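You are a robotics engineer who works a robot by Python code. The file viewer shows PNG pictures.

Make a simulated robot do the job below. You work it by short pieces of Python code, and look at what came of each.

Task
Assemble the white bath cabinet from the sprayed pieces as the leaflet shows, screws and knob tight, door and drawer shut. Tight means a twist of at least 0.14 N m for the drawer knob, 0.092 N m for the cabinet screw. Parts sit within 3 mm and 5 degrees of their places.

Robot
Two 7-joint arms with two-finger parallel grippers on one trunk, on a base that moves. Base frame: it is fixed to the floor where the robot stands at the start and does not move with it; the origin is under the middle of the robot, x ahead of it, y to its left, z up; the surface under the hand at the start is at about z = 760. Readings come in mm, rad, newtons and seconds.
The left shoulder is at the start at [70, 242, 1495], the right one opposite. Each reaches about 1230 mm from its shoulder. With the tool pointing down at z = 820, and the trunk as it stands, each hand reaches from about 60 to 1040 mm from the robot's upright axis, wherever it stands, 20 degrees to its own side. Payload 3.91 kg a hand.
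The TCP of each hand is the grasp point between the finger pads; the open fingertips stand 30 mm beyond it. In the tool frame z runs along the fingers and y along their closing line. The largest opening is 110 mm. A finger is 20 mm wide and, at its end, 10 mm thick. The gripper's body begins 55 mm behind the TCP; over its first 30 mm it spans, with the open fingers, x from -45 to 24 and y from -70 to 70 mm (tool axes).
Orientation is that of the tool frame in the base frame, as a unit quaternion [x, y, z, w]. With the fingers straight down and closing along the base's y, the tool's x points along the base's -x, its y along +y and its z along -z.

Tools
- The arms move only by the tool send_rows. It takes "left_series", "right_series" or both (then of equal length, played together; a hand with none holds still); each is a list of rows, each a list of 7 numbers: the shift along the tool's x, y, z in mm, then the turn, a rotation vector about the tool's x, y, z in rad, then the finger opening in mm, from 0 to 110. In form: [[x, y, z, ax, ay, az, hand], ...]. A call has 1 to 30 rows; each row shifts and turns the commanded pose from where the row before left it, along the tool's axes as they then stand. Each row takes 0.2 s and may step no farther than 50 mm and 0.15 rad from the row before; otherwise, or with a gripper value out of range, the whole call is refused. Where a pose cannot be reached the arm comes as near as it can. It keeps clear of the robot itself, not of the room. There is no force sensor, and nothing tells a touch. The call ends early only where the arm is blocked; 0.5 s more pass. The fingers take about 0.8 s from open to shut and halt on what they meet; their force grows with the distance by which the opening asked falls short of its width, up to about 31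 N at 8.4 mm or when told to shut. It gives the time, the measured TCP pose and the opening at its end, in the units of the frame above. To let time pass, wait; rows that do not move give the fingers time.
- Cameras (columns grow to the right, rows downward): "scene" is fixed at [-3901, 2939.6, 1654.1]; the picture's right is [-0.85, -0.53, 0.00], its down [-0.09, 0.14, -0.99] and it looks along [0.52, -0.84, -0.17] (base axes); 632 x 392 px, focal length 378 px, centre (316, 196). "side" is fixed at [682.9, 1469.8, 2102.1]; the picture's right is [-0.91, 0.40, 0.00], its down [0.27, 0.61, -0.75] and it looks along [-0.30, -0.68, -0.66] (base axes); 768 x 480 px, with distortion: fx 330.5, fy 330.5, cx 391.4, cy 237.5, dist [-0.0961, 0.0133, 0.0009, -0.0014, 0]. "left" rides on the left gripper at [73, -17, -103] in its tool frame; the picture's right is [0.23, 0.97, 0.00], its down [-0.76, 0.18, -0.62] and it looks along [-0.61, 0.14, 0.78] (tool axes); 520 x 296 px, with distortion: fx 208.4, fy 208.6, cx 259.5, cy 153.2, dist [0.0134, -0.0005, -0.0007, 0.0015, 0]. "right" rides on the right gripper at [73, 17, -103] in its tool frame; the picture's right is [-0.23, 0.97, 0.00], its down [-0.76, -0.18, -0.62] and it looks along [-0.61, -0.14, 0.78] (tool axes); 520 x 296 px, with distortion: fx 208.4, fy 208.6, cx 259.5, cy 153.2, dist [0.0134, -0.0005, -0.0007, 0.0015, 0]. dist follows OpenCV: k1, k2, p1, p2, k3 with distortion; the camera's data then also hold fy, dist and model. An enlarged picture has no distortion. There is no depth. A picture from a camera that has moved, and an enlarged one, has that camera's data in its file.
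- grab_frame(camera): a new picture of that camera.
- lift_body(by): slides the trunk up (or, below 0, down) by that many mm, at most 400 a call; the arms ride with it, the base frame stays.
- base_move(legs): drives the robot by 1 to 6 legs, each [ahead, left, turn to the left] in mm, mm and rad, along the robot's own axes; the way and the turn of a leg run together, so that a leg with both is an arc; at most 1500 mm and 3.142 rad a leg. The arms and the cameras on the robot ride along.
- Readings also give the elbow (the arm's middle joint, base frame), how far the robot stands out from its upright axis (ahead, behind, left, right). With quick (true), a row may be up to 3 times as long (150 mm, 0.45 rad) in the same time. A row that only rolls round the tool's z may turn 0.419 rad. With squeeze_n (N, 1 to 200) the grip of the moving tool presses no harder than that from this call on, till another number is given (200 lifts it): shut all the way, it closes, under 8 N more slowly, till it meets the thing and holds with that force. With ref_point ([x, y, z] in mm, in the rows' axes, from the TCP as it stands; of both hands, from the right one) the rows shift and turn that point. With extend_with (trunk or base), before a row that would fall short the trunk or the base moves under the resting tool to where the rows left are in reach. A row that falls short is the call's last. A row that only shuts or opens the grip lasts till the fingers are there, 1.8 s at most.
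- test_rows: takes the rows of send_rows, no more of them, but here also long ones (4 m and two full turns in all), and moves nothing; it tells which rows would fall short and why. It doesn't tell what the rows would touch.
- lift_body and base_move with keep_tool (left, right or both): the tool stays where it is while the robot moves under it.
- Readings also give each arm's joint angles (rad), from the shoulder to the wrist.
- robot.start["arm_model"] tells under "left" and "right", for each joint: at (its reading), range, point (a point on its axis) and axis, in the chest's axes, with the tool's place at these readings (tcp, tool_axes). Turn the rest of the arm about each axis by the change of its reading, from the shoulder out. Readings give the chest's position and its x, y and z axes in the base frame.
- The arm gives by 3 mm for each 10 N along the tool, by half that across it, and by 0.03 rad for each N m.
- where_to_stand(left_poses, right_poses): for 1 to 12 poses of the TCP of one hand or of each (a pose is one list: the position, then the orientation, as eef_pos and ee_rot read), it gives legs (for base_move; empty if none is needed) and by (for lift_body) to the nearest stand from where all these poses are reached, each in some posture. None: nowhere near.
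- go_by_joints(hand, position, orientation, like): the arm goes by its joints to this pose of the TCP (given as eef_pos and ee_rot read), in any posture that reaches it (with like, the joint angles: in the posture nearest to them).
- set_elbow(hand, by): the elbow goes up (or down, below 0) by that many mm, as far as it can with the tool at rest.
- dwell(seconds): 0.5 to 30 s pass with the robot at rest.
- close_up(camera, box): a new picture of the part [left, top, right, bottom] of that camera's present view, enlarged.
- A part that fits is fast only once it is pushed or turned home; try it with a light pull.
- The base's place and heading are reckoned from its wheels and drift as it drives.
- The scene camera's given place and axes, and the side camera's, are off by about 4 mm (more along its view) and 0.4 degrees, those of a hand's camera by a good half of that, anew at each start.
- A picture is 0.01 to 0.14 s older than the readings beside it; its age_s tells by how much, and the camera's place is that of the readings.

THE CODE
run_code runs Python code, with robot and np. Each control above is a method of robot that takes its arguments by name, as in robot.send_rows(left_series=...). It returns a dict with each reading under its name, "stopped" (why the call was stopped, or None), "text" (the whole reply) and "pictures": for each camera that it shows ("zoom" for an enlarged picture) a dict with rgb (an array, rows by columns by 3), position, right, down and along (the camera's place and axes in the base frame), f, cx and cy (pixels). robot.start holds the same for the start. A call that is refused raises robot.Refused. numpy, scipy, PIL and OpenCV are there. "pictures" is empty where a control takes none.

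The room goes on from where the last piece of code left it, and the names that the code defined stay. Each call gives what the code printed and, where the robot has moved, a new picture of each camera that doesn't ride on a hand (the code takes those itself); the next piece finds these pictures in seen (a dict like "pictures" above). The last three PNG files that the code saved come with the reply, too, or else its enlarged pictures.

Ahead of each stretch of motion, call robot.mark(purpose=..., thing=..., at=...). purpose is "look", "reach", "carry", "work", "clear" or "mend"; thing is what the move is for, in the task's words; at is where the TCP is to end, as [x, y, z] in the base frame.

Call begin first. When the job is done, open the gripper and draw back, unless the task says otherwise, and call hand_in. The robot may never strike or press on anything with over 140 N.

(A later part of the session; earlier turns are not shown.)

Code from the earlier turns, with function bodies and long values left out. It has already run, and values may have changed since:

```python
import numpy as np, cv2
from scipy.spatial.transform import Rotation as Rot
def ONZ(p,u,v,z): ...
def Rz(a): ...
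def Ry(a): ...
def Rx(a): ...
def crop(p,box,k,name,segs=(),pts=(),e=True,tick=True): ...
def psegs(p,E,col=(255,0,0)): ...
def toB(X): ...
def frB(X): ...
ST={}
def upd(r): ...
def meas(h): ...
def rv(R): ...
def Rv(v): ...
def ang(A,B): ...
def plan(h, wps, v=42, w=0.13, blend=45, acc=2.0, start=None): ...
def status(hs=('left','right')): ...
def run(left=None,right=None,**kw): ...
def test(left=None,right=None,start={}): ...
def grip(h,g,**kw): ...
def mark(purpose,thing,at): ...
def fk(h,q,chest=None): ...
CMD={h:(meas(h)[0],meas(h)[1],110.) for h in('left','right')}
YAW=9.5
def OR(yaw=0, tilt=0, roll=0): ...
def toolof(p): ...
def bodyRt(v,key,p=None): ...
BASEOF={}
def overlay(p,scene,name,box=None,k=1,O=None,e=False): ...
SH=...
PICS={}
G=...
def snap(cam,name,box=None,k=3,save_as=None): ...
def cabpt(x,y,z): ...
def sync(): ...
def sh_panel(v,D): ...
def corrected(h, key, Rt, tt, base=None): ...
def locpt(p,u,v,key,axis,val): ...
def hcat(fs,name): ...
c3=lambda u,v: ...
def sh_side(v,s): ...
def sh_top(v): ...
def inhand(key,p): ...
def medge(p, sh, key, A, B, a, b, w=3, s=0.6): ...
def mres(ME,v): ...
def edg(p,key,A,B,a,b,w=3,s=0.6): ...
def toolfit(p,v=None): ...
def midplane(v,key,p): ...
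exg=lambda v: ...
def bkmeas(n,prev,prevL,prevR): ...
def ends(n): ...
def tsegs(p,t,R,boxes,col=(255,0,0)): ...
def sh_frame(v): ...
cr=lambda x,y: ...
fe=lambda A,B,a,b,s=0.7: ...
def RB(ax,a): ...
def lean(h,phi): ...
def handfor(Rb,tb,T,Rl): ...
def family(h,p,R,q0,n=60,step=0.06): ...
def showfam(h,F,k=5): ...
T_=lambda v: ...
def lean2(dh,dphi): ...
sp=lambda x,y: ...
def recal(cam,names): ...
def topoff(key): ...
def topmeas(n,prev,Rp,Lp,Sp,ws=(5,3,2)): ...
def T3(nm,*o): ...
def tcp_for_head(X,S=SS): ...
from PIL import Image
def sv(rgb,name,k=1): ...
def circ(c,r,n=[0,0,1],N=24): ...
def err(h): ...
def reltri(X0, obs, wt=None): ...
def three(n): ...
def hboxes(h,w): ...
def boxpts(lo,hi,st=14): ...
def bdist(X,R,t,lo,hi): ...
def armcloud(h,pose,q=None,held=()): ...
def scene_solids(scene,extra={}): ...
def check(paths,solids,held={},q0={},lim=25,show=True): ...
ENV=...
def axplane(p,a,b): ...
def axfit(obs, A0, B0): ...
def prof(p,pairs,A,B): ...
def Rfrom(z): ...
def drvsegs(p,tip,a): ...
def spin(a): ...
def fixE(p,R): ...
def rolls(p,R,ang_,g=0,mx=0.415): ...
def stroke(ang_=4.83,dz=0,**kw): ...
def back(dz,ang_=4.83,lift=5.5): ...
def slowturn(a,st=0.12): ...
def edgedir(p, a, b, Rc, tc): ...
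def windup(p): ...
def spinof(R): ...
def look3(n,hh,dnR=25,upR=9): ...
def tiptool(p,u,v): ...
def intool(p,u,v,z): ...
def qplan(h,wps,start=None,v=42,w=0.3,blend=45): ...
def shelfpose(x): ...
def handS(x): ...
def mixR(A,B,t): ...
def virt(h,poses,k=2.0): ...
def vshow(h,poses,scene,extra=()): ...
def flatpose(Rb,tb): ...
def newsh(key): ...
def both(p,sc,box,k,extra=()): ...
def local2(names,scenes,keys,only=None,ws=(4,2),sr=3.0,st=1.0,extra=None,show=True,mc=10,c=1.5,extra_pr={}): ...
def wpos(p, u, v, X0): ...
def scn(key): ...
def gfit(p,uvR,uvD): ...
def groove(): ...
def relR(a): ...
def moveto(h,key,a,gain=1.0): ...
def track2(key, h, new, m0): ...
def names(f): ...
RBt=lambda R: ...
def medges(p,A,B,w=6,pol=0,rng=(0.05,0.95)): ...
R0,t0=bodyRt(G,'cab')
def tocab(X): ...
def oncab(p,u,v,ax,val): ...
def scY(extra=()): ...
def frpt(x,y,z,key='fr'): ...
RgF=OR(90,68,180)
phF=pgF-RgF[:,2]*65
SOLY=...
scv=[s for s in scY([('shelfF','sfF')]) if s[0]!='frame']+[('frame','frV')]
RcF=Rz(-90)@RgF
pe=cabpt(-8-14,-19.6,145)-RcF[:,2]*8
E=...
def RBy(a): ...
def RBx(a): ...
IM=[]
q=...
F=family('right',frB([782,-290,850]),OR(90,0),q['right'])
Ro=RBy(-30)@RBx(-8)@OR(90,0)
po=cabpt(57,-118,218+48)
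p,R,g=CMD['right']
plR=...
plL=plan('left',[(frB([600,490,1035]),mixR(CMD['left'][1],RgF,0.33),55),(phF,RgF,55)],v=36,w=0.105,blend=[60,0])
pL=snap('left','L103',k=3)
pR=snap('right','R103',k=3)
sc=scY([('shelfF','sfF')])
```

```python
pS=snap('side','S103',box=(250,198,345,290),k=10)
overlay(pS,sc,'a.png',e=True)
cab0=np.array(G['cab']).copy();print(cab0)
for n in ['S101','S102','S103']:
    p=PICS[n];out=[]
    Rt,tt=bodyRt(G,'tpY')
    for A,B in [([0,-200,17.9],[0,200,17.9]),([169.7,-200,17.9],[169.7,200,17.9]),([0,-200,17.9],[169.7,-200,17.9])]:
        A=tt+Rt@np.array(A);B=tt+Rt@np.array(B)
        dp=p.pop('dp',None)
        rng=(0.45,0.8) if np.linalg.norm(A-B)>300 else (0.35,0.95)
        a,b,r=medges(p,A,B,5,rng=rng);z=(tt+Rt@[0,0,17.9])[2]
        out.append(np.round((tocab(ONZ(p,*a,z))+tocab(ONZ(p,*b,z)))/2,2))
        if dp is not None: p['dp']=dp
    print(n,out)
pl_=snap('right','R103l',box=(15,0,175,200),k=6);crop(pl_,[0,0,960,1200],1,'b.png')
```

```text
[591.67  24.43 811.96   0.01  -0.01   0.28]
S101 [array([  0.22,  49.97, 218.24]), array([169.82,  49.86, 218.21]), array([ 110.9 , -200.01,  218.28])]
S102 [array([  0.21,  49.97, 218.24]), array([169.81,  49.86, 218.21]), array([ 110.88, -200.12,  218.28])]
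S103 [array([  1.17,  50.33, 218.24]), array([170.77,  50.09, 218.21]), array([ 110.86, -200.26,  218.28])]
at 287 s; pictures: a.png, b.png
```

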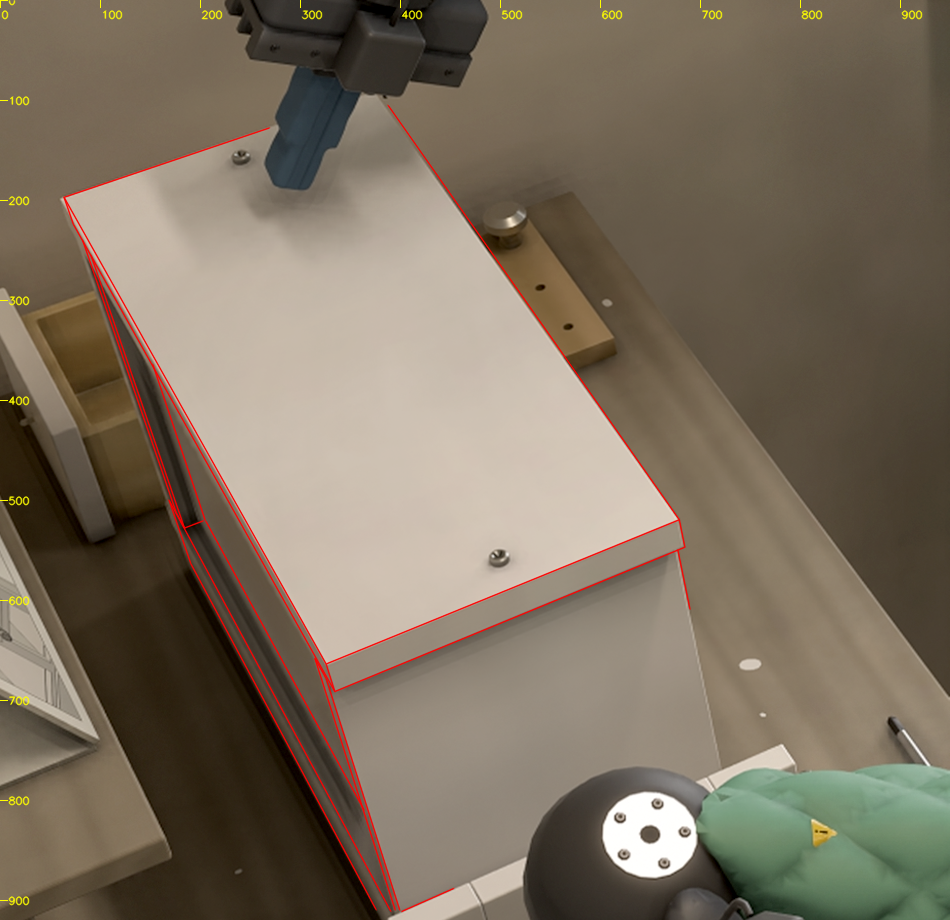

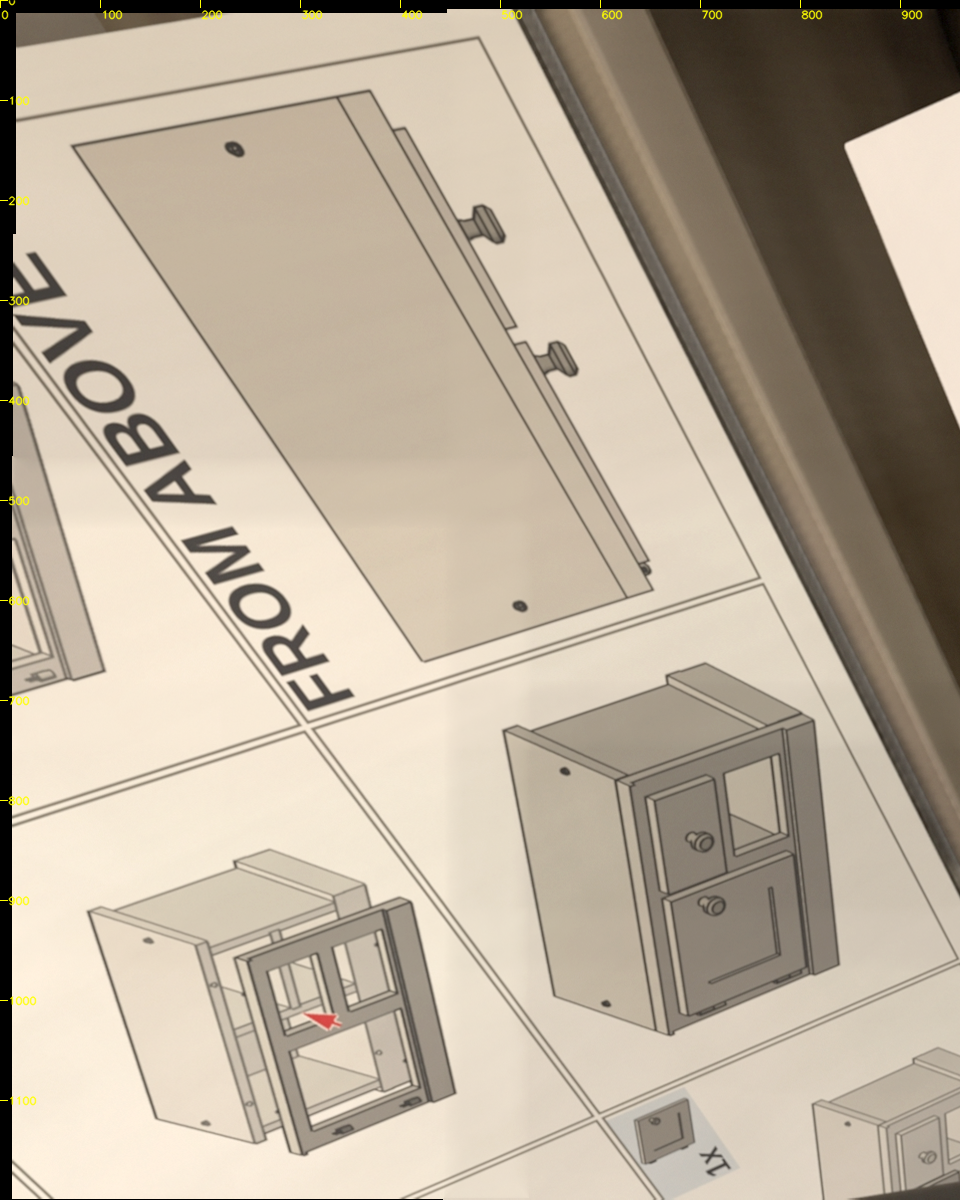

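```python
a=PICS['S102'];b=PICS['S103']
box=[150,470,260,640]
Image.fromarray(np.hstack([crop(a,box,5,None),crop(b,box,5,None)])).save('a.png')
for n in ['S101','S102','S103']:
    p=PICS[n];out=[]
    dp=p.pop('dp',None)
    for A,B,rng,z in [([169.7,-200,-50.3],[169.7,200,-50.3],(0.1,0.4),-50.3),([169.7,-200,-50.3],[169.7,200,-50.3],(0.5,0.8),-50.3),([169.7,-200,218.2],[169.7,200,218.2],(0.02,0.3),218.2),([169.7,-200,218.2],[169.7,200,218.2],(0.7,0.98),218.2),([169.7,-200,0],[169.7,-200,-50],(0.1,0.9),None)]:
        A=cabpt(*A);B=cabpt(*B);a,b,r=medges(p,A,B,4,rng=rng)
        out.append(np.round((oncab(p,*a,2,z)+oncab(p,*b,2,z))/2 if z is not None else (oncab(p,*a,1,-200)+oncab(p,*b,1,-200))/2,2))
    if dp is not None: p['dp']=dp
    print(n,out)
```

```text
S101 [array([169.37, -99.86, -50.3 ]), array([169.21,  60.24, -50.3 ]), array([ 170.01, -135.59,  218.2 ]), array([169.77, 136.13, 218.2 ]), array([ 169.82, -200.  ,  -24.68])]
S102 [array([169.38, -99.86, -50.3 ]), array([169.29,  60.25, -50.3 ]), array([ 170.14, -135.55,  218.2 ]), array([169.69, 136.11, 218.2 ]), array([ 169.84, -200.  ,  -24.68])]
S103 [array([170.8 , -99.62, -50.3 ]), array([169.99,  60.34, -50.3 ]), array([ 171.71, -135.07,  218.2 ]), array([170.35, 136.25, 218.2 ]), array([ 171.58, -200.  ,  -24.59])]
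at 287 s; pictures: a.png
```

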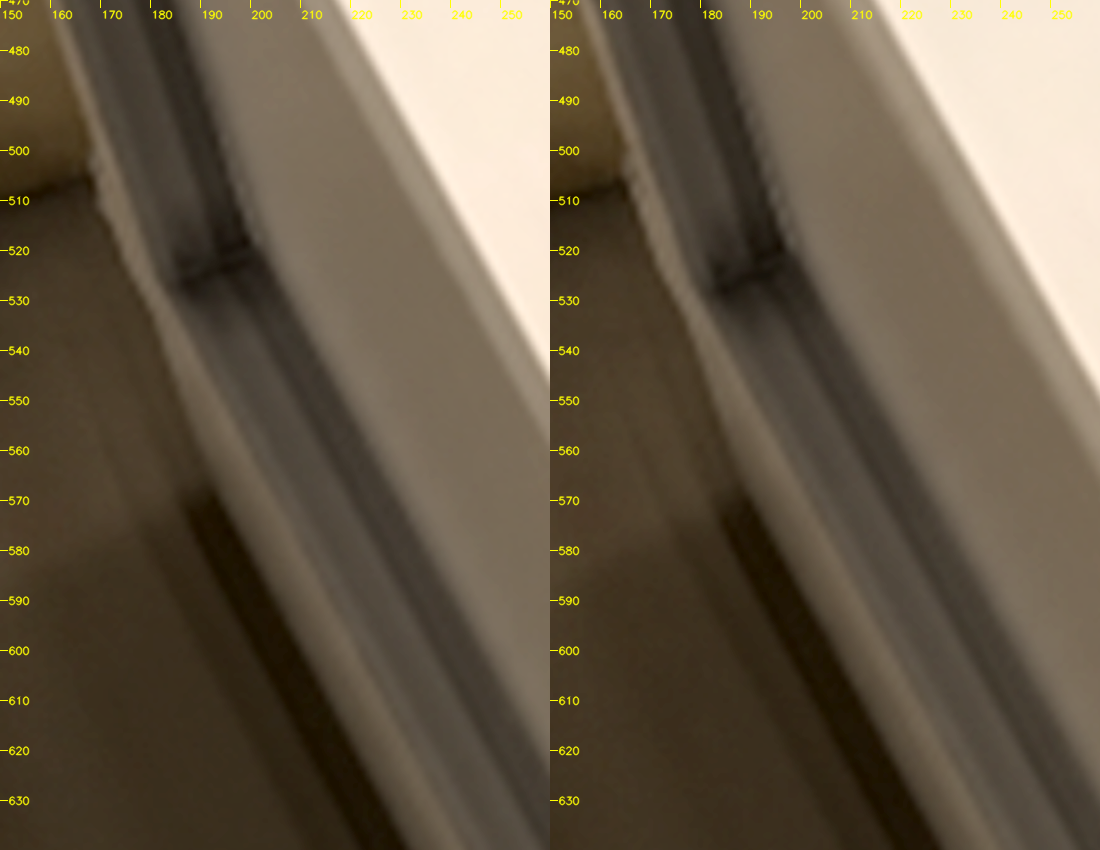

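```python
G['cab']=cab0+np.array([1.1,-0.6,0,0,0,0.21]);R0,t0=bodyRt(G,'cab')
pSf=snap('side','S103f',box=(285,295,405,400),k=9)
fr0=np.array(G['fr']).copy()
sc=scY([('shelfF','sfF')])
u=local2(['L103','S103f'],[sc]*2,{'fr':[2,2,1,0.2,0.5,0.5]},only=['fr']);print(fr0)
Rf,tf=bodyRt(G,'fr')
E=[]
for y in(-120,120):
    for z in(-8.5,209): E+=[(frpt(0,y+d,z),frpt(12,y+d,z)) for d in(-4,4)]+[(frpt(12,y-4,z),frpt(12,y+4,z))]
H,W=pSf['rgb'].shape[:2]
overlay(pSf,sc,'a.png',e=True)
a=np.array(Image.open('a.png'));pp=dict(pSf);pp['rgb']=a;crop(pp,[0,0,W,H],1,'a.png',psegs(pSf,E,(0,255,0)),e=False,tick=False)
ph_=snap('left','L103p',box=(45,115,165,175),k=10);crop(ph_,[0,0,1200,600],1,'b.png')
```

```text
fr [678.46, 701.47, 827.57, -0.07, 0.04, 0.23] +- [0.63, 0.64, 0.55, 0.05, 0.05, 0.05]
dp_L103 [3.68, 0.21, -0.44, 0.71, -0.79, -0.12] +- [1.12, 1.06, 0.96, 0.61, 0.62, 0.58]
dp_S103f [0.12, 0.1, -0.07, -0.16, 0.34, 0.03] +- [0.35, 0.37, 0.38, 0.52, 0.52, 0.51]
rms 1.04 max 2.26
[678.89 701.35 827.45   0.11   0.18   0.26]
at 287 s; pictures: a.png, b.png
```

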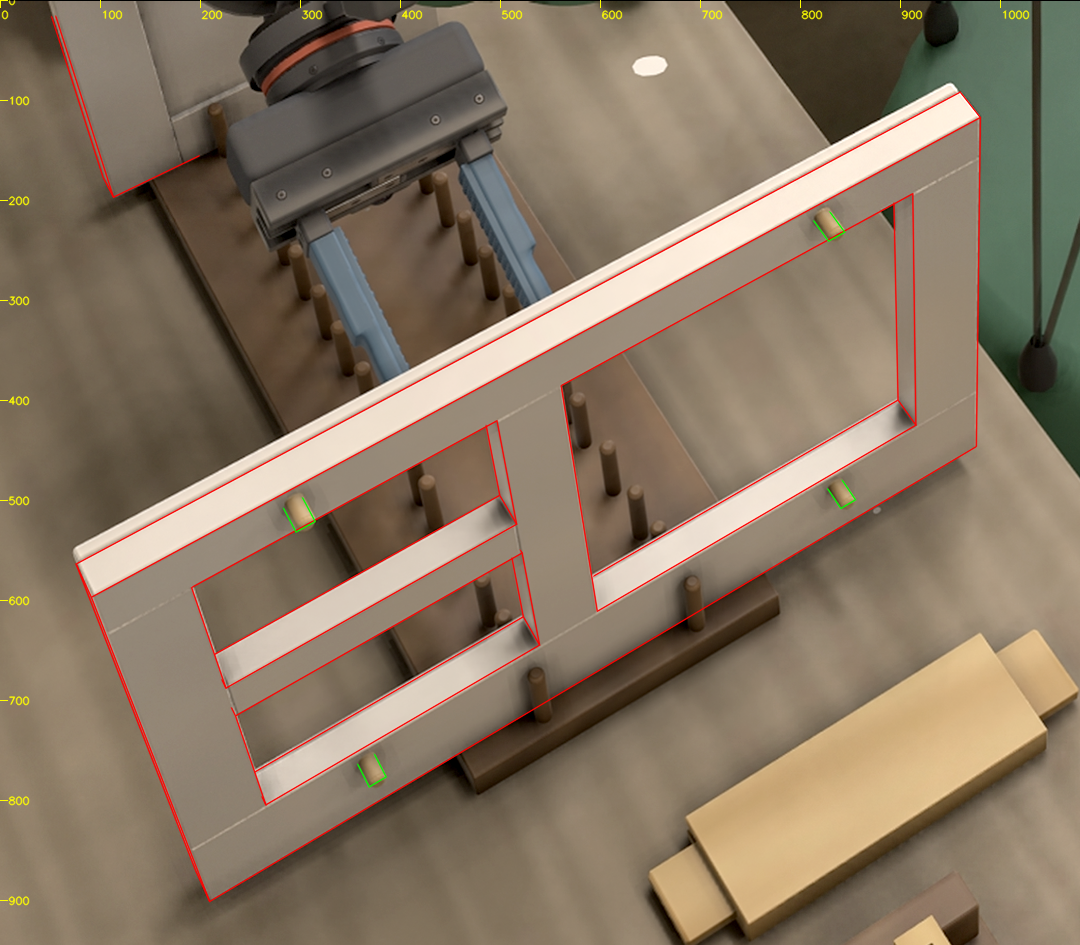

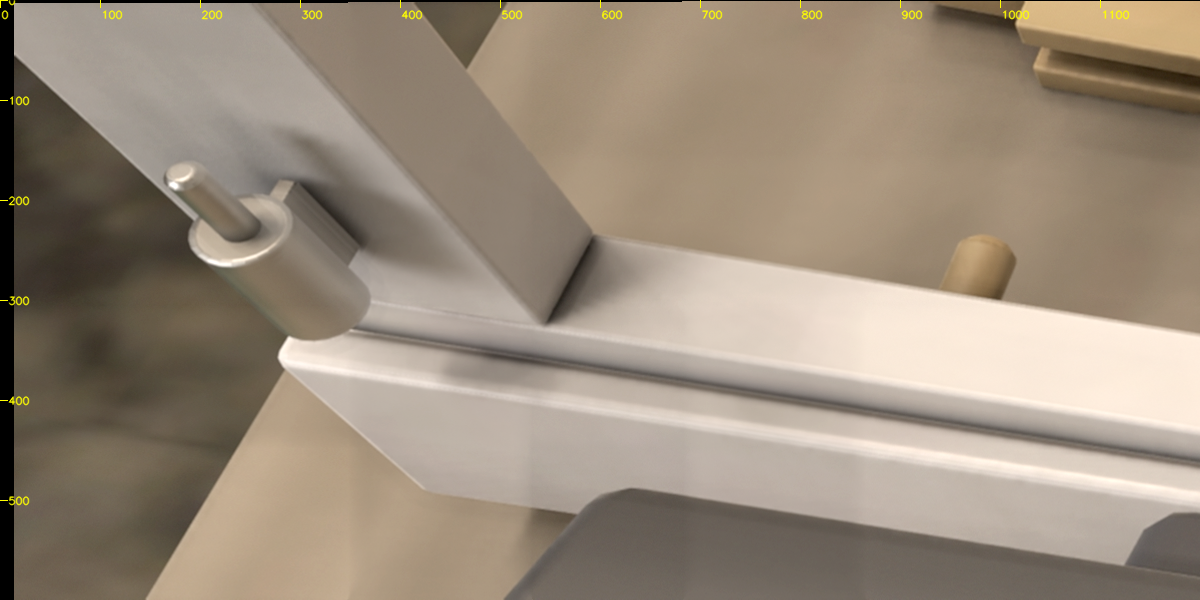

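```python
def toolin(key,p):
    # tool pose in the body's frame, as the picture shows it
    t,R=toolof(p);o0=np.array(p['position'],float);d=p.get('dp')
    if d is not None:
        dR=Rv(d[:3]*1e-3);t=o0+d[3:]+dR@(t-o0);R=dR@R
    Rb,tb=bodyRt(G,key);return Rb.T@(t-tb),Rb.T@R
tl,Rl=toolin('fr',PICS['L103']);print(tl,Rl.round(4))
Rf,tf=bodyRt(G,'fr')
print('cmd',Rf.T@(CMD['left'][0]-tf),(Rf.T@CMD['left'][1]).round(4))
print('meas',Rf.T@(meas('left')[0]-tf),(Rf.T@meas('left')[1]).round(4))
Rl0=Rz(-YAW)@OR(0,68,180);print(Rl0.round(3))
print('rot off mrad',rv(Rl@Rl0.T)*1e3,rv(Rf.T@CMD['left'][1]@Rl0.T)*1e3,rv(Rf.T@meas('left')[1]@Rl0.T)*1e3)
RgF=Rf@Rl0
pgF=frpt(-8,-19.6,145)-RgF[:,2]*6+Rf[:,1]*0.7
print(toB(pgF))
mark('reach','face frame',pgF)
run(left=plan('left',[(pgF,RgF,42)],v=18))
pL=snap('left','L104',k=3)
u=local2(['L104'],[sc],{'fr':[.01,.01,.01,0.001,0.001,0.001]},only=['fr'],show=False)
tl,Rl=toolin('fr',PICS['L104']);print(tl,rv(Rl@Rl0.T)*1e3)
overlay(pL,sc,'a.png',e=True)
```

```text
[-77.35 -22.66 171.26] [[ 0.37 -0.01  0.93]
 [-0.01 -1.   -0.01]
 [ 0.93 -0.   -0.37]]
cmd [-76.3  -20.09 172.06] [[ 0.37 -0.    0.93]
 [-0.   -1.   -0.  ]
 [ 0.93  0.   -0.37]]
meas [-76.62 -21.59 170.65] [[ 0.37 -0.01  0.93]
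 [-0.   -1.   -0.01]
 [ 0.93 -0.   -0.37]]
[[ 0.38  0.    0.93]
 [ 0.   -1.   -0.  ]
 [ 0.93  0.   -0.38]]
rot off mrad [  2.22  -7.61 -10.35] [-0.74 -1.27 -4.03] [ 1.01 -2.81 -8.04]
[697.52 688.18 974.82]
t 290.0 rows 6
left pos [574.9 793.9 973.3] B [698.05 688.13 973.3 ] err [ 0.53  0.04 -1.52] rot err mrad [ 5.5  4.  -1.4] w 41.8 q [0.187, 0.035, -0.089, 1.618, -1.162, -1.745, -1.747] elbow [106.3, 583.7, 972.2]
[-14.34 -21.51 145.2 ] [ 1.14 -4.11 -1.85]
at 290 s; pictures: scene, side, a.png
```

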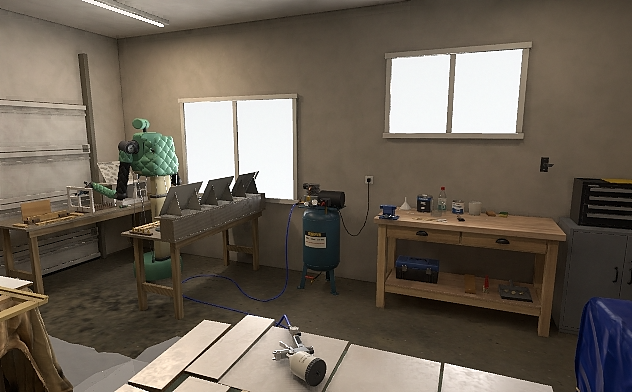

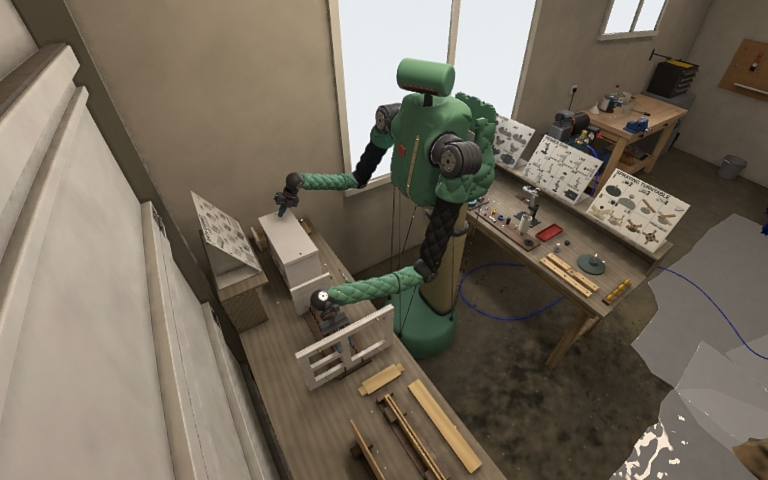

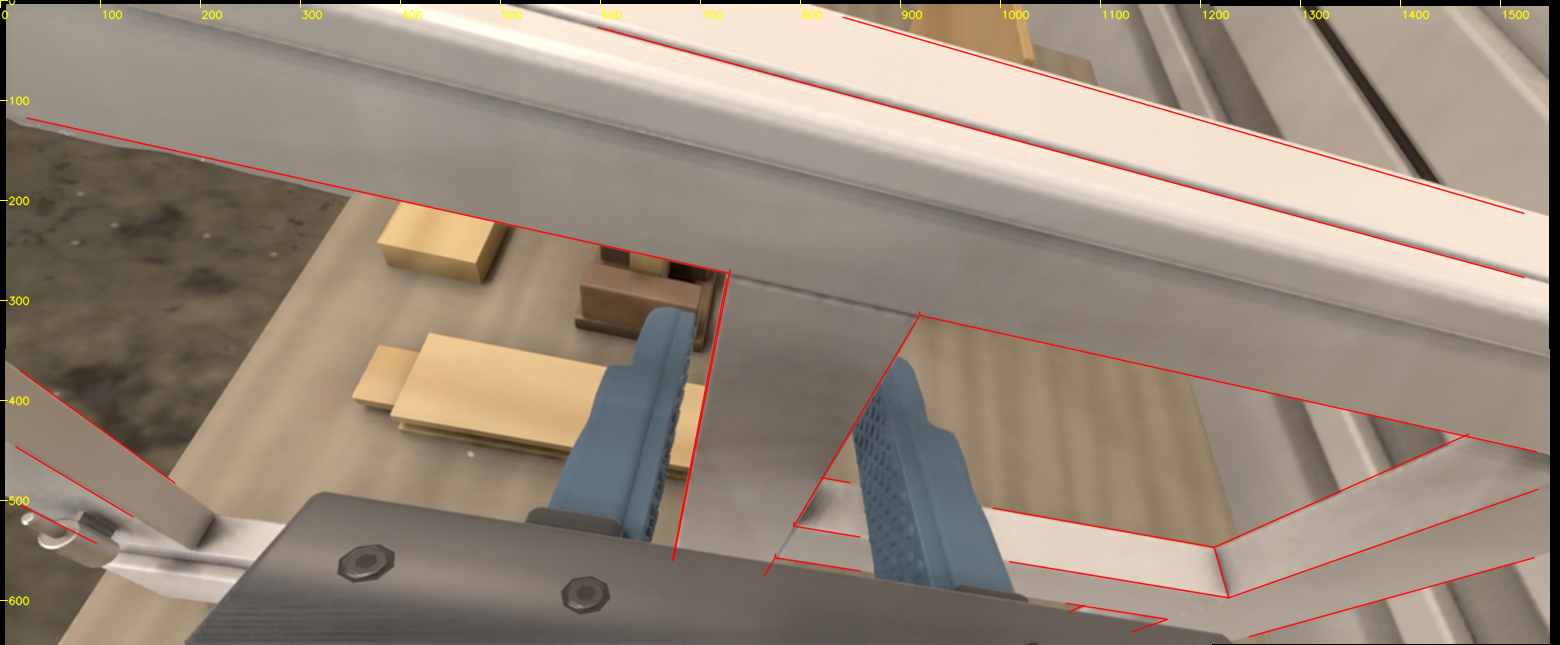

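```python
grip('left',0,squeeze_n=200)
pL=snap('left','L105',k=3);pSf=snap('side','S105f',box=(285,295,405,400),k=9)
G['fr5']=np.array(G['fr']).copy();BASEOF['fr5']=BASEOF['fr']
sc5=[s for s in sc if s[0]!='frame']+[('frame','fr5')]
u=local2(['L105','S105f'],[sc5]*2,{'fr5':[2,2,1,0.2,0.5,0.5]},only=['fr5'])
tl,Rl=toolin('fr5',PICS['L105']);print(tl,rv(Rl@Rl0.T)*1e3)
def heldof(tl,Rl,boxes): return [(Rl.T,-Rl.T@tl,lo,hi) for lo,hi in boxes]
FB=list(SH['frame'](G)[0])+[([-24,-200,-50],[-15,200,-11]),([-33,178,15],[-15,195,180])]+[([0,y-4,z-4],[11.5,y+4,z+4]) for y in(-120,120) for z in(-8.5,209)]
HF=heldof(tl,Rl,FB)
def toolfor(a,tl,Rl):
    Rb=R0@Rz(a[5])@Ry(a[4])@Rx(a[3]);tb=t0+R0@np.array(a[:3],float);return tb+Rb@tl,Rb@Rl
p,R,g=CMD['left']
pe,Re=toolfor([-18,0,2.5,0,0,0],tl,Rl);print(toB(pe))
wps=[(p+[0,0,62],R,0,16),(frB([590,640,1040]),mixR(R,Re,0.55),0),(frB([532,470,1015]),Re,0),(frB([533,60,975]),Re,0),(pe,Re,0,14)]
plL=plan('left',wps,v=40,w=0.11,blend=[10,60,70,30,0])
SOLF=scene_solids([s for s in scY([('shelfF','sfF')]) if s[0]!='frame'],{**ENV,'driver':([462,150,760],[494,366,790]),'rack':([600,300,760],[760,730,818]),'knob':([470,-360,760],[520,-230,800]),'drawer':([632,-375,760],[800,-225,845]),'knuckle':([578,315,790],[592,335,950]),'wood':([520,800,760],[800,2000,830])})
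q=check({'left':plL},SOLF,held={'left':HF},lim=30)
for a in plL[:8]: print(toB(a[0]).round(1),round(np.degrees(ang(a[1],R)),1))
test(left=plL)
```

```text
t 290.6 rows 1
left pos [574.7 794.2 973.6] B [697.9  688.46 973.6 ] err [ 0.33  0.34 -1.22] rot err mrad [ 0.9 -1.5 -1.4] w 29.6 q [0.187, 0.035, -0.087, 1.62, -1.161, -1.744, -1.744] elbow [106.3, 583.7, 972.2]
fr5 [679.75, 700.94, 827.72, 0.09, -0.08, 0.23] +- [0.63, 0.64, 0.55, 0.05, 0.05, 0.05]
dp_L105 [-0.34, -2.29, -0.18, 0.13, -0.54, -0.94] +- [1.41, 1.11, 0.88, 0.6, 0.62, 0.56]
dp_S105f [-0.0, 0.15, -0.05, -0.13, 0.3, 0.39] +- [0.35, 0.37, 0.38, 0.52, 0.52, 0.51]
rms 1.1 max 2.13
[-13.39 -20.59 145.38] [-2.51  2.65  0.86]
[561.53   2.93 959.83]
left N 33 end q [-0.03 -0.23 -0.89  1.62 -1.14 -1.04 -2.08] elbowB [ 70. 384. 966.] ikerr 0.1 margins {}
   near ('left', 'held', 'bench') (3.9, 32)
   near ('left', 'held', 'rack') (-29.0, 0)
   near ('left', 'held', 'do') (1.0, 16)
   near ('left', 'held', 'knuckle') (-3.1, 16)
   near ('left', 'arm', 'post') (-85.7, 29)
   near ('left', 'held', 'driver') (26.4, 25)
   near ('left', 'hand', 'lsY') (26.4, 24)
   near ('left', 'held', 'cab') (6.5, 32)
   near ('left', 'held', 'lsY') (18.2, 32)
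   near ('left', 'held', 'tpY') (6.8, 32)
   near ('left', 'hand', 'dvY') (-1.5, 32)
   near ('left', 'held', 'dvY') (17.8, 32)
   near ('left', 'held', 'rsY') (17.8, 32)
   near ('left', 'held', 'sfF') (17.0, 32)
   near ('left', 'hand', 'sfF') (20.2, 32)
[697.5 688.2 984.2] 0.0
[ 697.5  688.2 1000. ] 0.0
[ 697.5  688.2 1015.9] 0.0
[ 696.8  687.8 1032.5] 0.3
[ 686.   683.  1037.2] 5.3
[ 672.4  676.9 1037.6] 11.5
[ 658.8  670.8 1038. ] 17.7
[ 645.3  664.8 1038.4] 24.0
test 33 every row is in reach
at 291 s; pictures: scene, side, 2914_zoom.png, 2915_zoom.png, 2916_zoom.png
```

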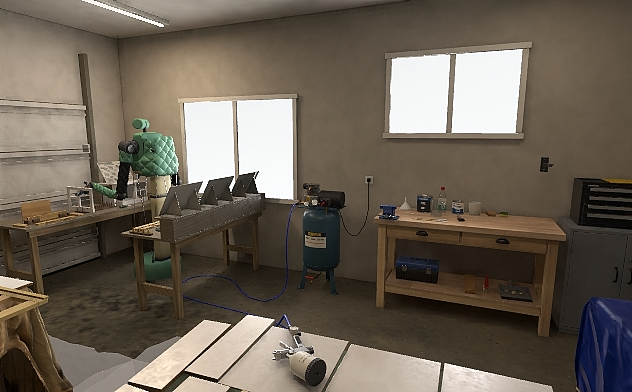

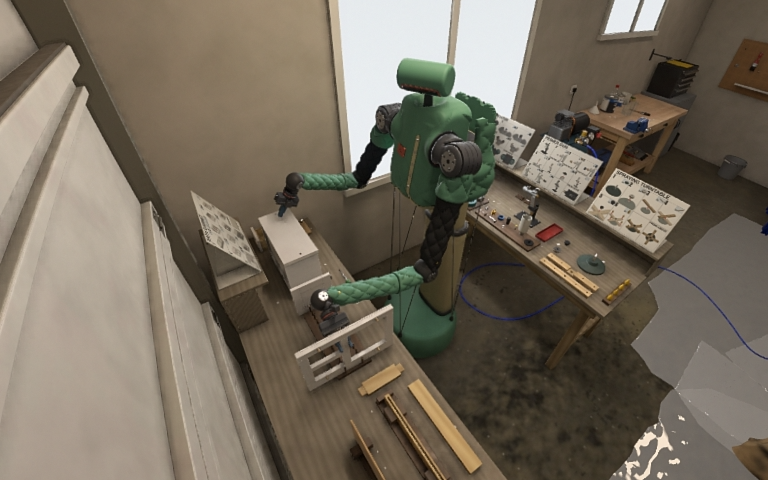

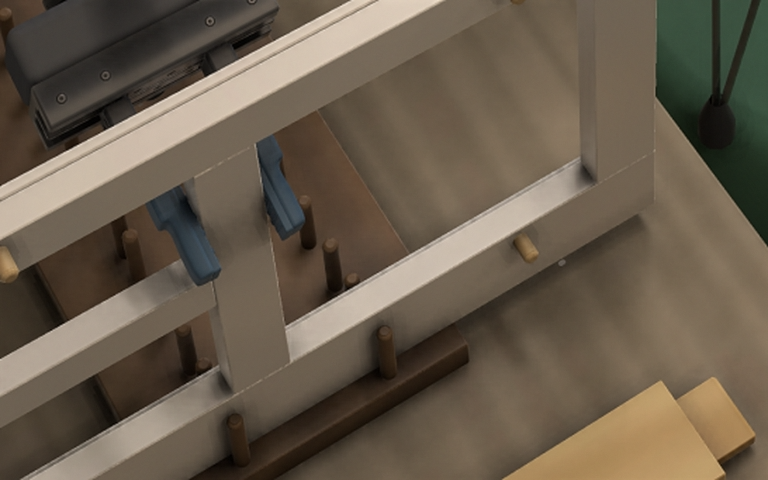

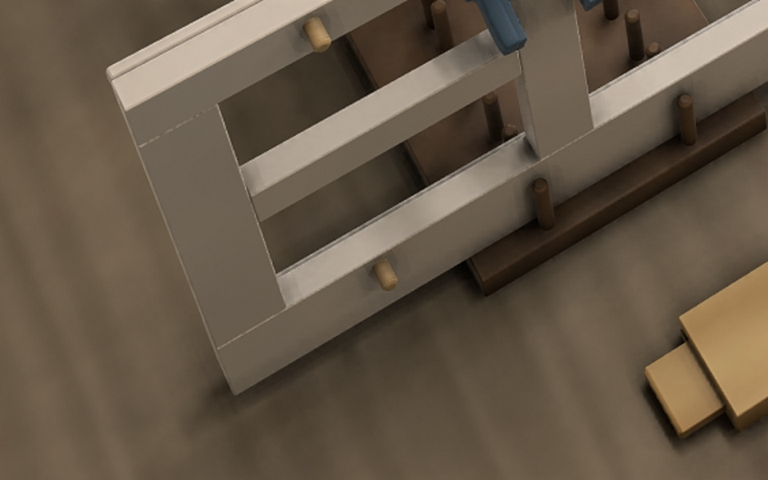

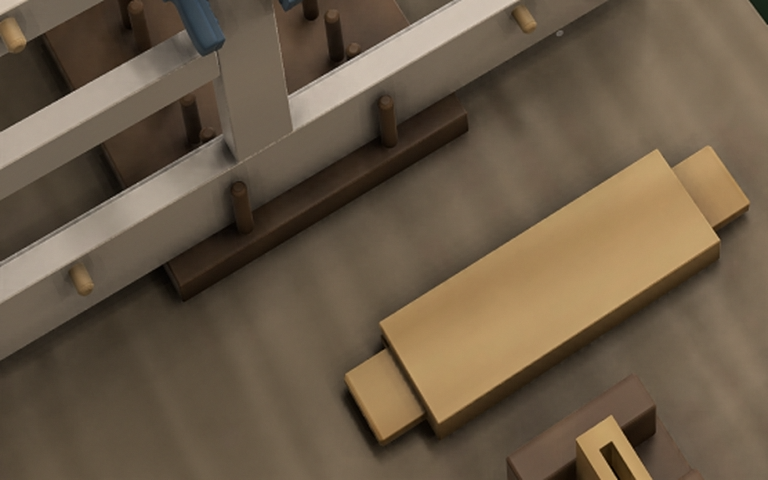

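```python
p,R,g=CMD['left']
pe,Re=toolfor([-20,0,3.0,0,0,0],tl,Rl);print(toB(pe))
pq=pe-R0[:,0]*26+[0,0,10]
wps=[(p+[0,0,62],R,0,17),(frB([590,660,1040]),mixR(R,Re,0.55),0),(frB([522,560,1025]),Re,0),(pq,Re,0),(pe,Re,0,16)]
plL=plan('left',wps,v=47,w=0.135,blend=[10,60,60,14,0])
q=check({'left':plL},SOLF,held={'left':HF},lim=30)
SR={'rack':SOLF['rack']}
check({'left':plL[4:]},SR,held={'left':HF},lim=30)
print([np.round(toB(a[0])).tolist() for a in plL])
test(left=plL)
```

```text
[559.53   2.92 960.33]
left N 29 end q [-0.06 -0.25 -0.87  1.62 -1.16 -1.02 -2.1 ] elbowB [ 57. 375. 969.] ikerr 0.1 margins {2: 0.15}
   near ('left', 'held', 'bench') (4.4, 28)
   near ('left', 'held', 'rack') (-28.0, 0)
   near ('left', 'held', 'wood') (13.1, 13)
   near ('left', 'held', 'knuckle') (24.7, 22)
   near ('left', 'held', 'driver') (23.8, 22)
   near ('left', 'arm', 'post') (-100.6, 26)
   near ('left', 'hand', 'lsY') (29.5, 22)
   near ('left', 'hand', 'dvY') (0.5, 28)
   near ('left', 'held', 'cab') (8.5, 28)
   near ('left', 'held', 'lsY') (20.2, 28)
   near ('left', 'held', 'dvY') (19.8, 28)
   near ('left', 'held', 'rsY') (19.8, 28)
   near ('left', 'held', 'tpY') (8.8, 28)
   near ('left', 'hand', 'sfF') (21.3, 28)
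   near ('left', 'held', 'sfF') (19.0, 28)
left N 25 end q [-0.06 -0.25 -0.87  1.62 -1.16 -1.01 -2.1 ] elbowB [ 56. 375. 969.] ikerr 0.1 margins {2: 0.15}
   near ('left', 'held', 'rack') (16.4, 9)
[[698.0, 688.0, 985.0], [698.0, 688.0, 1002.0], [698.0, 688.0, 1019.0], [694.0, 687.0, 1036.0], [680.0, 684.0, 1037.0], [664.0, 679.0, 1038.0], [647.0, 675.0, 1038.0], [630.0, 671.0, 1039.0], [614.0, 665.0, 1039.0], [598.0, 656.0, 1039.0], [584.0, 644.0, 1037.0], [570.0, 629.0, 1035.0], [557.0, 611.0, 1033.0], [544.0, 591.0, 1030.0], [531.0, 562.0, 1026.0], [523.0, 517.0, 1021.0], [524.0, 470.0, 1016.0], [525.0, 424.0, 1012.0], [526.0, 378.0, 1007.0], [527.0, 332.0, 1003.0], [528.0, 286.0, 998.0], [529.0, 239.0, 994.0], [530.0, 193.0, 989.0], [531.0, 147.0, 984.0], [531.0, 101.0, 980.0], [532.0, 55.0, 975.0], [534.0, 13.0, 971.0], [550.0, 3.0, 964.0], [560.0, 3.0, 960.0]]
test 29 every row is in reach
at 291 s; pictures: scene, side
```

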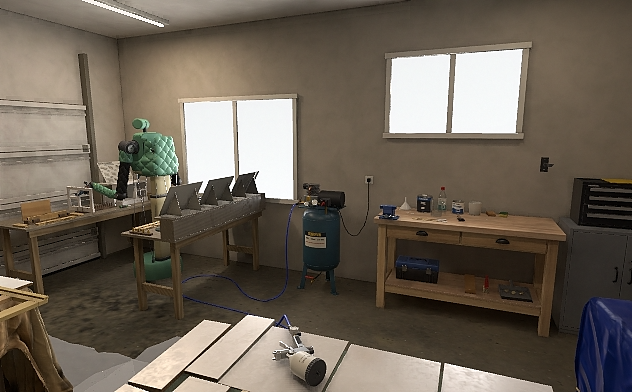

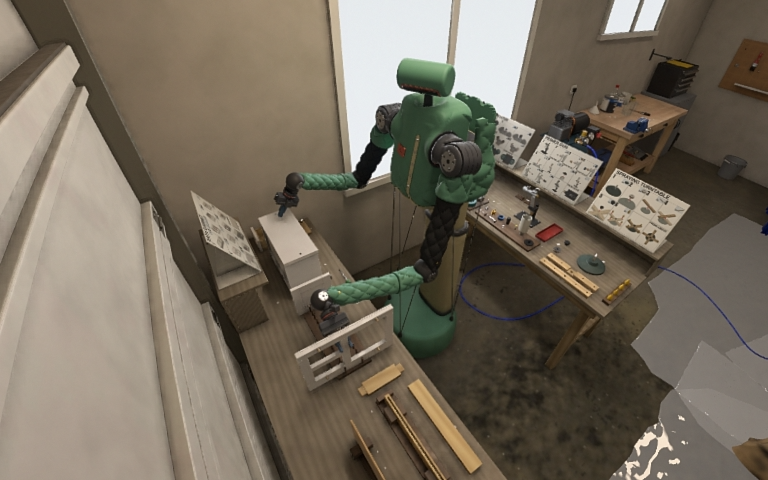

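```python
pe,Re=toolfor([-25,0,4.0,0,0,0],tl,Rl)
pq=pe-R0[:,0]*20+[0,0,8]
wps=[(p+[0,0,62],R,0,17),(frB([590,660,1040]),mixR(R,Re,0.55),0),(frB([522,560,1025]),Re,0),(pq+R0[:,1]*45,Re,0),(pq,Re,0,26),(pe,Re,0,16)]
plL=plan('left',wps,v=48,w=0.138,blend=[10,60,60,20,16,0]);print(len(plL),[np.round(toB(a[0])).tolist() for a in plL[-6:]])
assert len(plL)<=30
mark('carry','face frame',pe)
run(left=plL)
G['fr6']=np.array([-25,0,3.0,0,0,0.]);BASEOF['fr6']='cab'
def scF(k): return [s for s in scY([('shelfF','sfF')]) if s[0]!='frame']+[('frame',k)]
sc=scF('fr6')
pL=snap('left','L106',k=3);pR=snap('right','R106',k=3);pS=snap('side','S106',box=(250,198,345,290),k=10)
overlay(pL,sc,'a.png',e=True);overlay(pR,sc,'b.png',e=True);overlay(pS,sc,'c.png',e=True)
```

```text
29 [[532.0, 138.0, 979.0], [533.0, 92.0, 974.0], [534.0, 48.0, 970.0], [534.0, 19.0, 969.0], [545.0, 3.0, 965.0], [555.0, 3.0, 961.0]]
t 298.4 rows 29
left pos [532.8 100.9 967.5] B [542.15  11.58 967.5 ] err [-13.65   6.54   6.17] rot err mrad [ 0.  -2.1 -3. ] w 29.7 q [0.112, -0.096, -1.098, 1.667, -1.016, -1.258, -1.965] elbow [62.1, 474.8, 962.4]
at 298 s; pictures: scene, side, a.png, b.png, c.png
```

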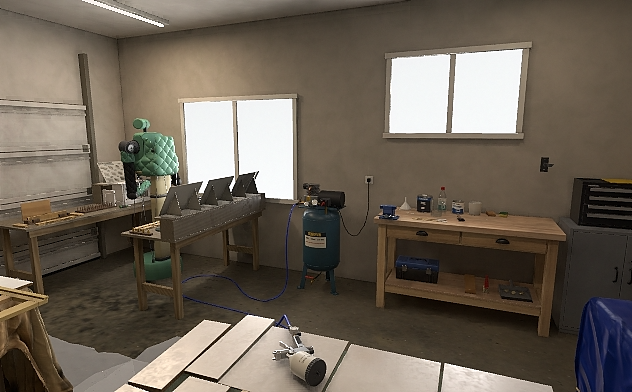

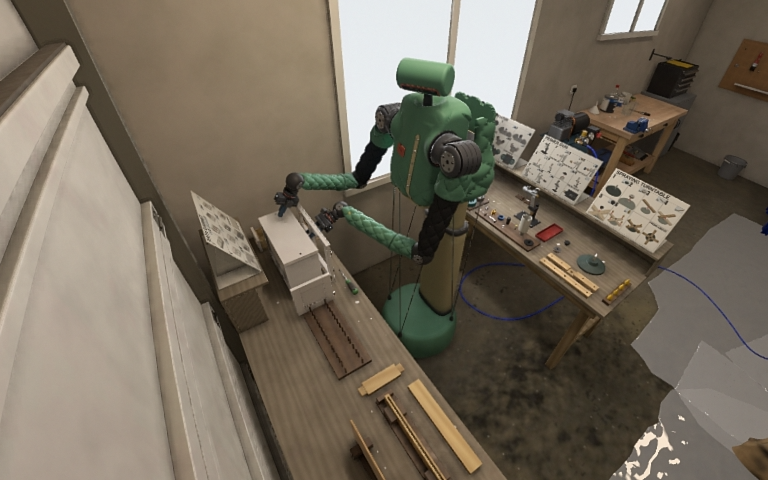

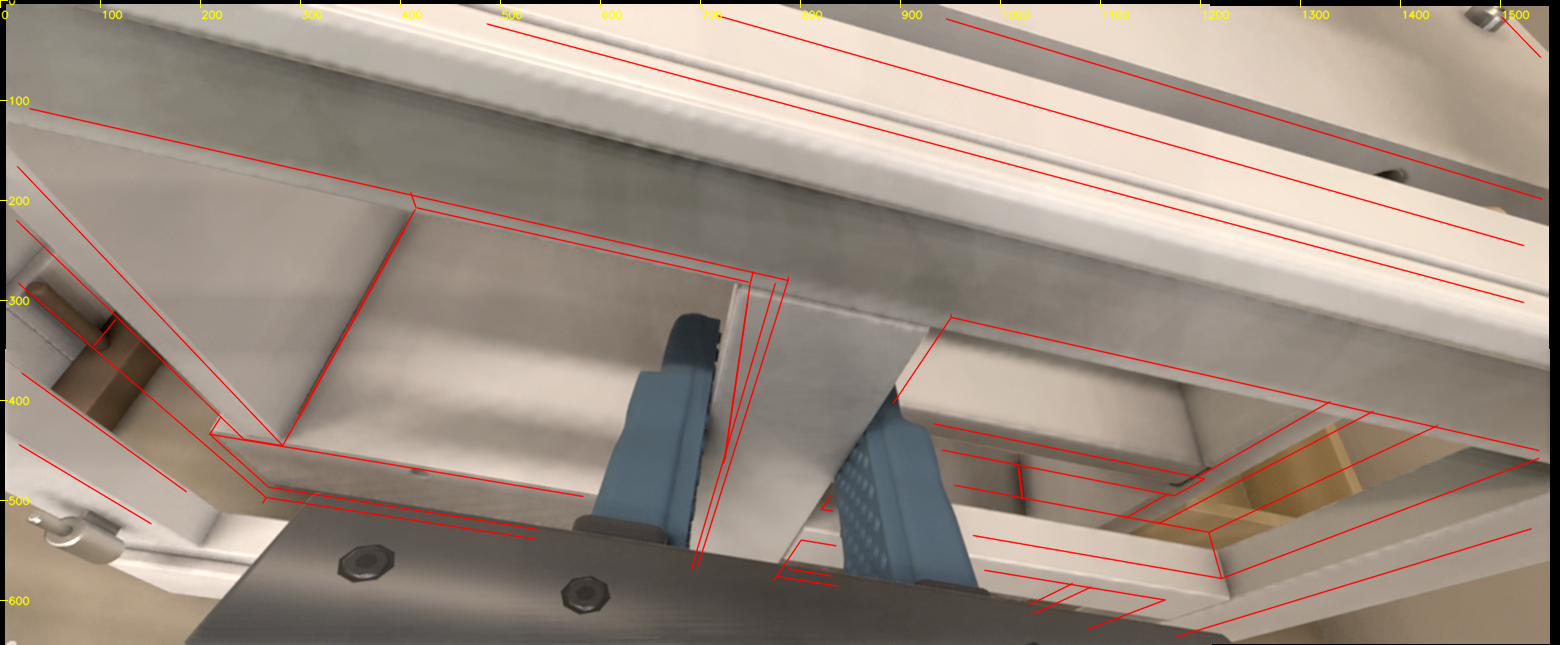

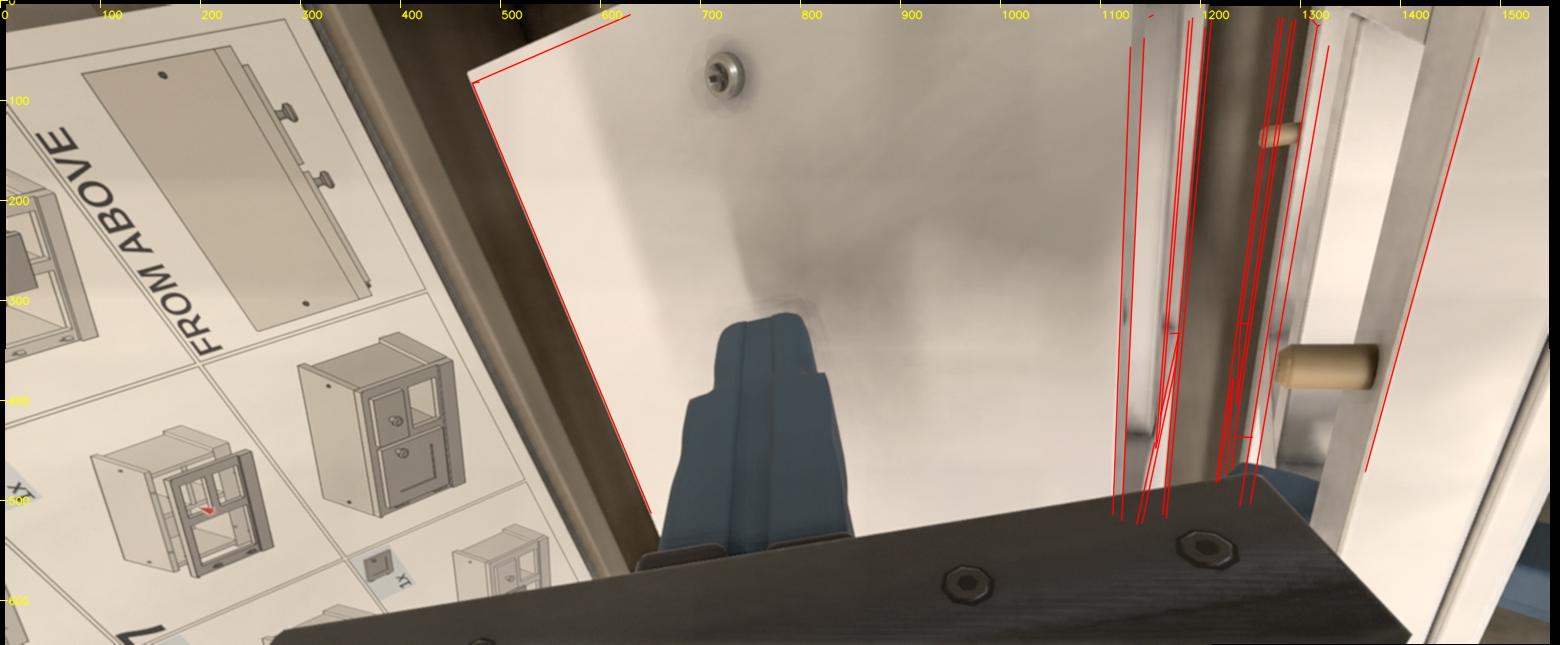

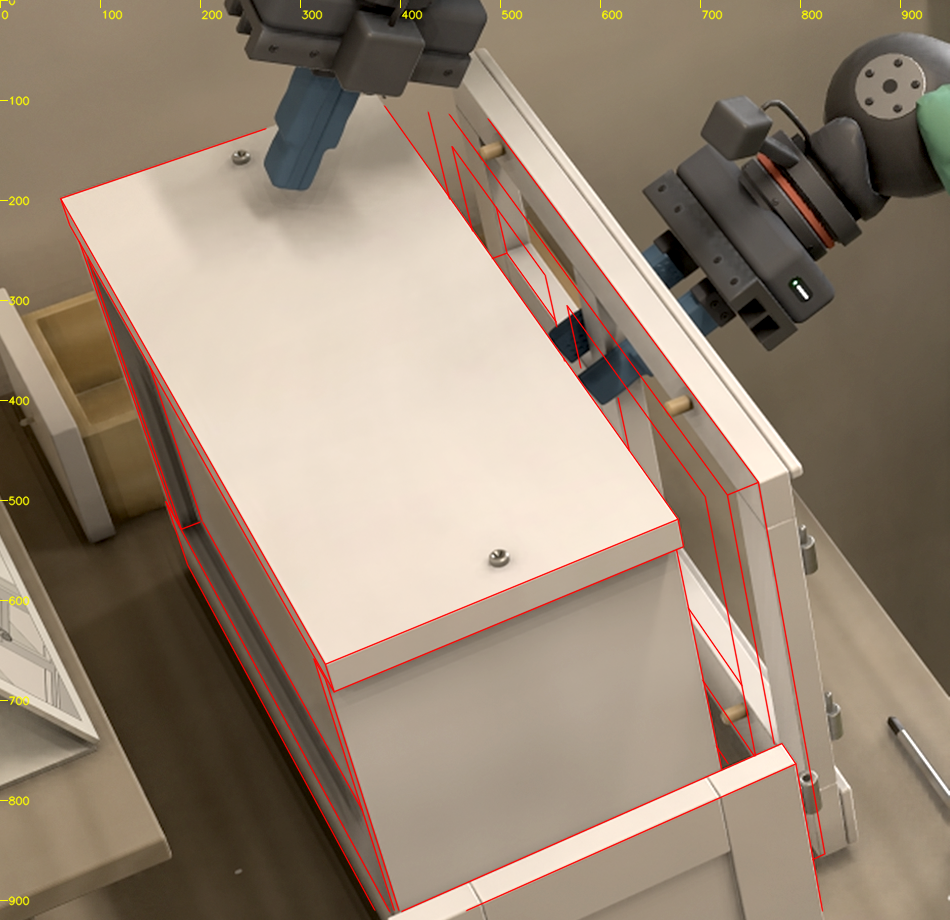

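```python
print(ST['text'])
for i,a in enumerate(plL[-4:]): print(i,a[0],np.linalg.norm(a[0]-meas('left')[0]))
print(toB(fk('left',ST['left_joint angles'])[2]).round())
print(ST['chest position'],ST['chest axes'])
```

```text
t: 298.4
left_eef_pos: [532.8, 100.9, 967.5]
left_ee_rot: [0.826, 0.072, 0.557, -0.047]
left_width: 29.7
left_joint angles: [0.112, -0.096, -1.098, 1.667, -1.016, -1.258, -1.965]
left_elbow: [62.1, 474.8, 962.4]
left hand out of reach, approached as far as the arm can: row 28 (row 28: the arm would meet the robot's body; short by 9.0 mm and 0.0 rad)
right_eef_pos: [656.4, 15.7, 1078.5]
right_ee_rot: [0.724, -0.636, 0.218, -0.156]
right_width: 0.1
right_joint angles: [0.054, 0.538, -0.08, 2.155, 0.3, -1.625, -1.232]
right_elbow: [156.4, -192.5, 1030.7]
left joints allow a turn about the tool's z of: [2.269, 0.0]
trunk travel left (down, up): [-940.0, 0.0]
robot x, y, heading: [-54.7, 295.8, 0.165]
stands out: [681.0, 270.0, 310.0, 612.0]
chest position: [-46.8, 290.8, 1494.7]
chest axes: [[0.9868, 0.1618, -0.0055], [-0.1618, 0.9868, 0.0041], [0.0061, -0.0032, 1.0]]
0 [518.85 135.31 969.88] 37.20626015260445
1 [523.92 106.98 969.33] 10.916757964747537
2 [536.74  93.12 965.24] 9.009753923850706
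3 [546.45  94.36 961.33] 16.346928762669695
[[  62.  445. 1488.]
 [  62.  531. 1489.]
 [  80.  517. 1328.]
 [ 139.  450.  959.]
 [ 213.  304.  958.]
 [ 358.    7. 1034.]
 [ 409.    7. 1014.]]
[-46.8, 290.8, 1494.7] [[0.9868, 0.1618, -0.0055], [-0.1618, 0.9868, 0.0041], [0.0061, -0.0032, 1.0]]
at 298 s; pictures: none, as the robot has not moved
```

```python
_run0=run
def run(left=None,right=None,**kw):
    r=_run0(left,right,**kw)
    for ln in r['text'].split('\n'):
        if 'out of reach' in ln or 'short by' in ln: print('!!!!',ln)
    return r
mark('carry','face frame',pe)
r=robot.set_elbow(hand='left',by=80);upd(r);print(r['stopped'],[l for l in r['text'].split('\n') if 'elbow' in l or 'left_' in l])
pm,Rm=meas('left');CMD['left']=(pm+[0,0,1.2],CMD['left'][1],0);status(['left'])
tm,Rm=meas('left');Rb=Rm@Rl.T;tb=tm-Rb@tl
a=Rot.from_matrix(R0.T@Rb).as_euler('xyz',degrees=True);G['fr7']=np.r_[tocab(tb),a];BASEOF['fr7']='cab';print(G['fr7'])
sc=scF('fr7')
pL=snap('left','L107',k=3);pR=snap('right','R107',k=3);pS=snap('side','S107',box=(250,198,345,290),k=10)
u=local2(['L107','R107','S107'],[sc]*3,{'fr7':[3,3,3,0.6,1,0.8]},ws=(8,4,2))
overlay(pL,sc,'a.png',e=True);overlay(pR,sc,'b.png',e=True);overlay(pS,sc,'c.png',e=True)
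```

```text
None ['left_eef_pos: [532.3, 100.5, 967.1]', 'left_ee_rot: [0.827, 0.073, 0.556, -0.046]', 'left_width: 29.7', 'left_joint angles: [0.599, 0.019, -1.59, 1.669, -0.595, -1.653, -1.588]', 'left_elbow: [278.1, 571.3, 1046.4]', 'right_elbow: [156.1, -193.2, 1031.8]']
left pos [532.3 100.5 967.1] B [541.59  11.27 967.1 ] err [ 0.   0.  -1.2] rot err mrad [-3.   0.5 -2.5] w 29.7 q [0.599, 0.019, -1.59, 1.669, -0.595, -1.653, -1.588] elbow [278.1, 571.3, 1046.4]
[-37.96   8.06   9.7   -0.16   0.06  -0.14]
fr7 [-36.94, 7.18, 10.2, -0.2, -0.55, -0.14] +- [0.1, 0.17, 0.13, 0.04, 0.03, 0.02]
dp_L107 [-2.61, 4.21, -1.05, -0.59, 0.64, -0.21] +- [0.51, 0.69, 0.53, 0.14, 0.23, 0.11]
dp_R107 [-0.61, -0.24, 0.12, -0.01, 1.47, -1.23] +- [1.21, 0.59, 0.66, 0.12, 0.24, 0.19]
dp_S107 [-0.01, 0.01, -0.39, 0.35, -0.03, 0.13] +- [0.25, 0.29, 0.24, 0.41, 0.43, 0.47]
rms 1.14 max 2.32
at 300 s; pictures: scene, side, a.png, b.png, c.png
```

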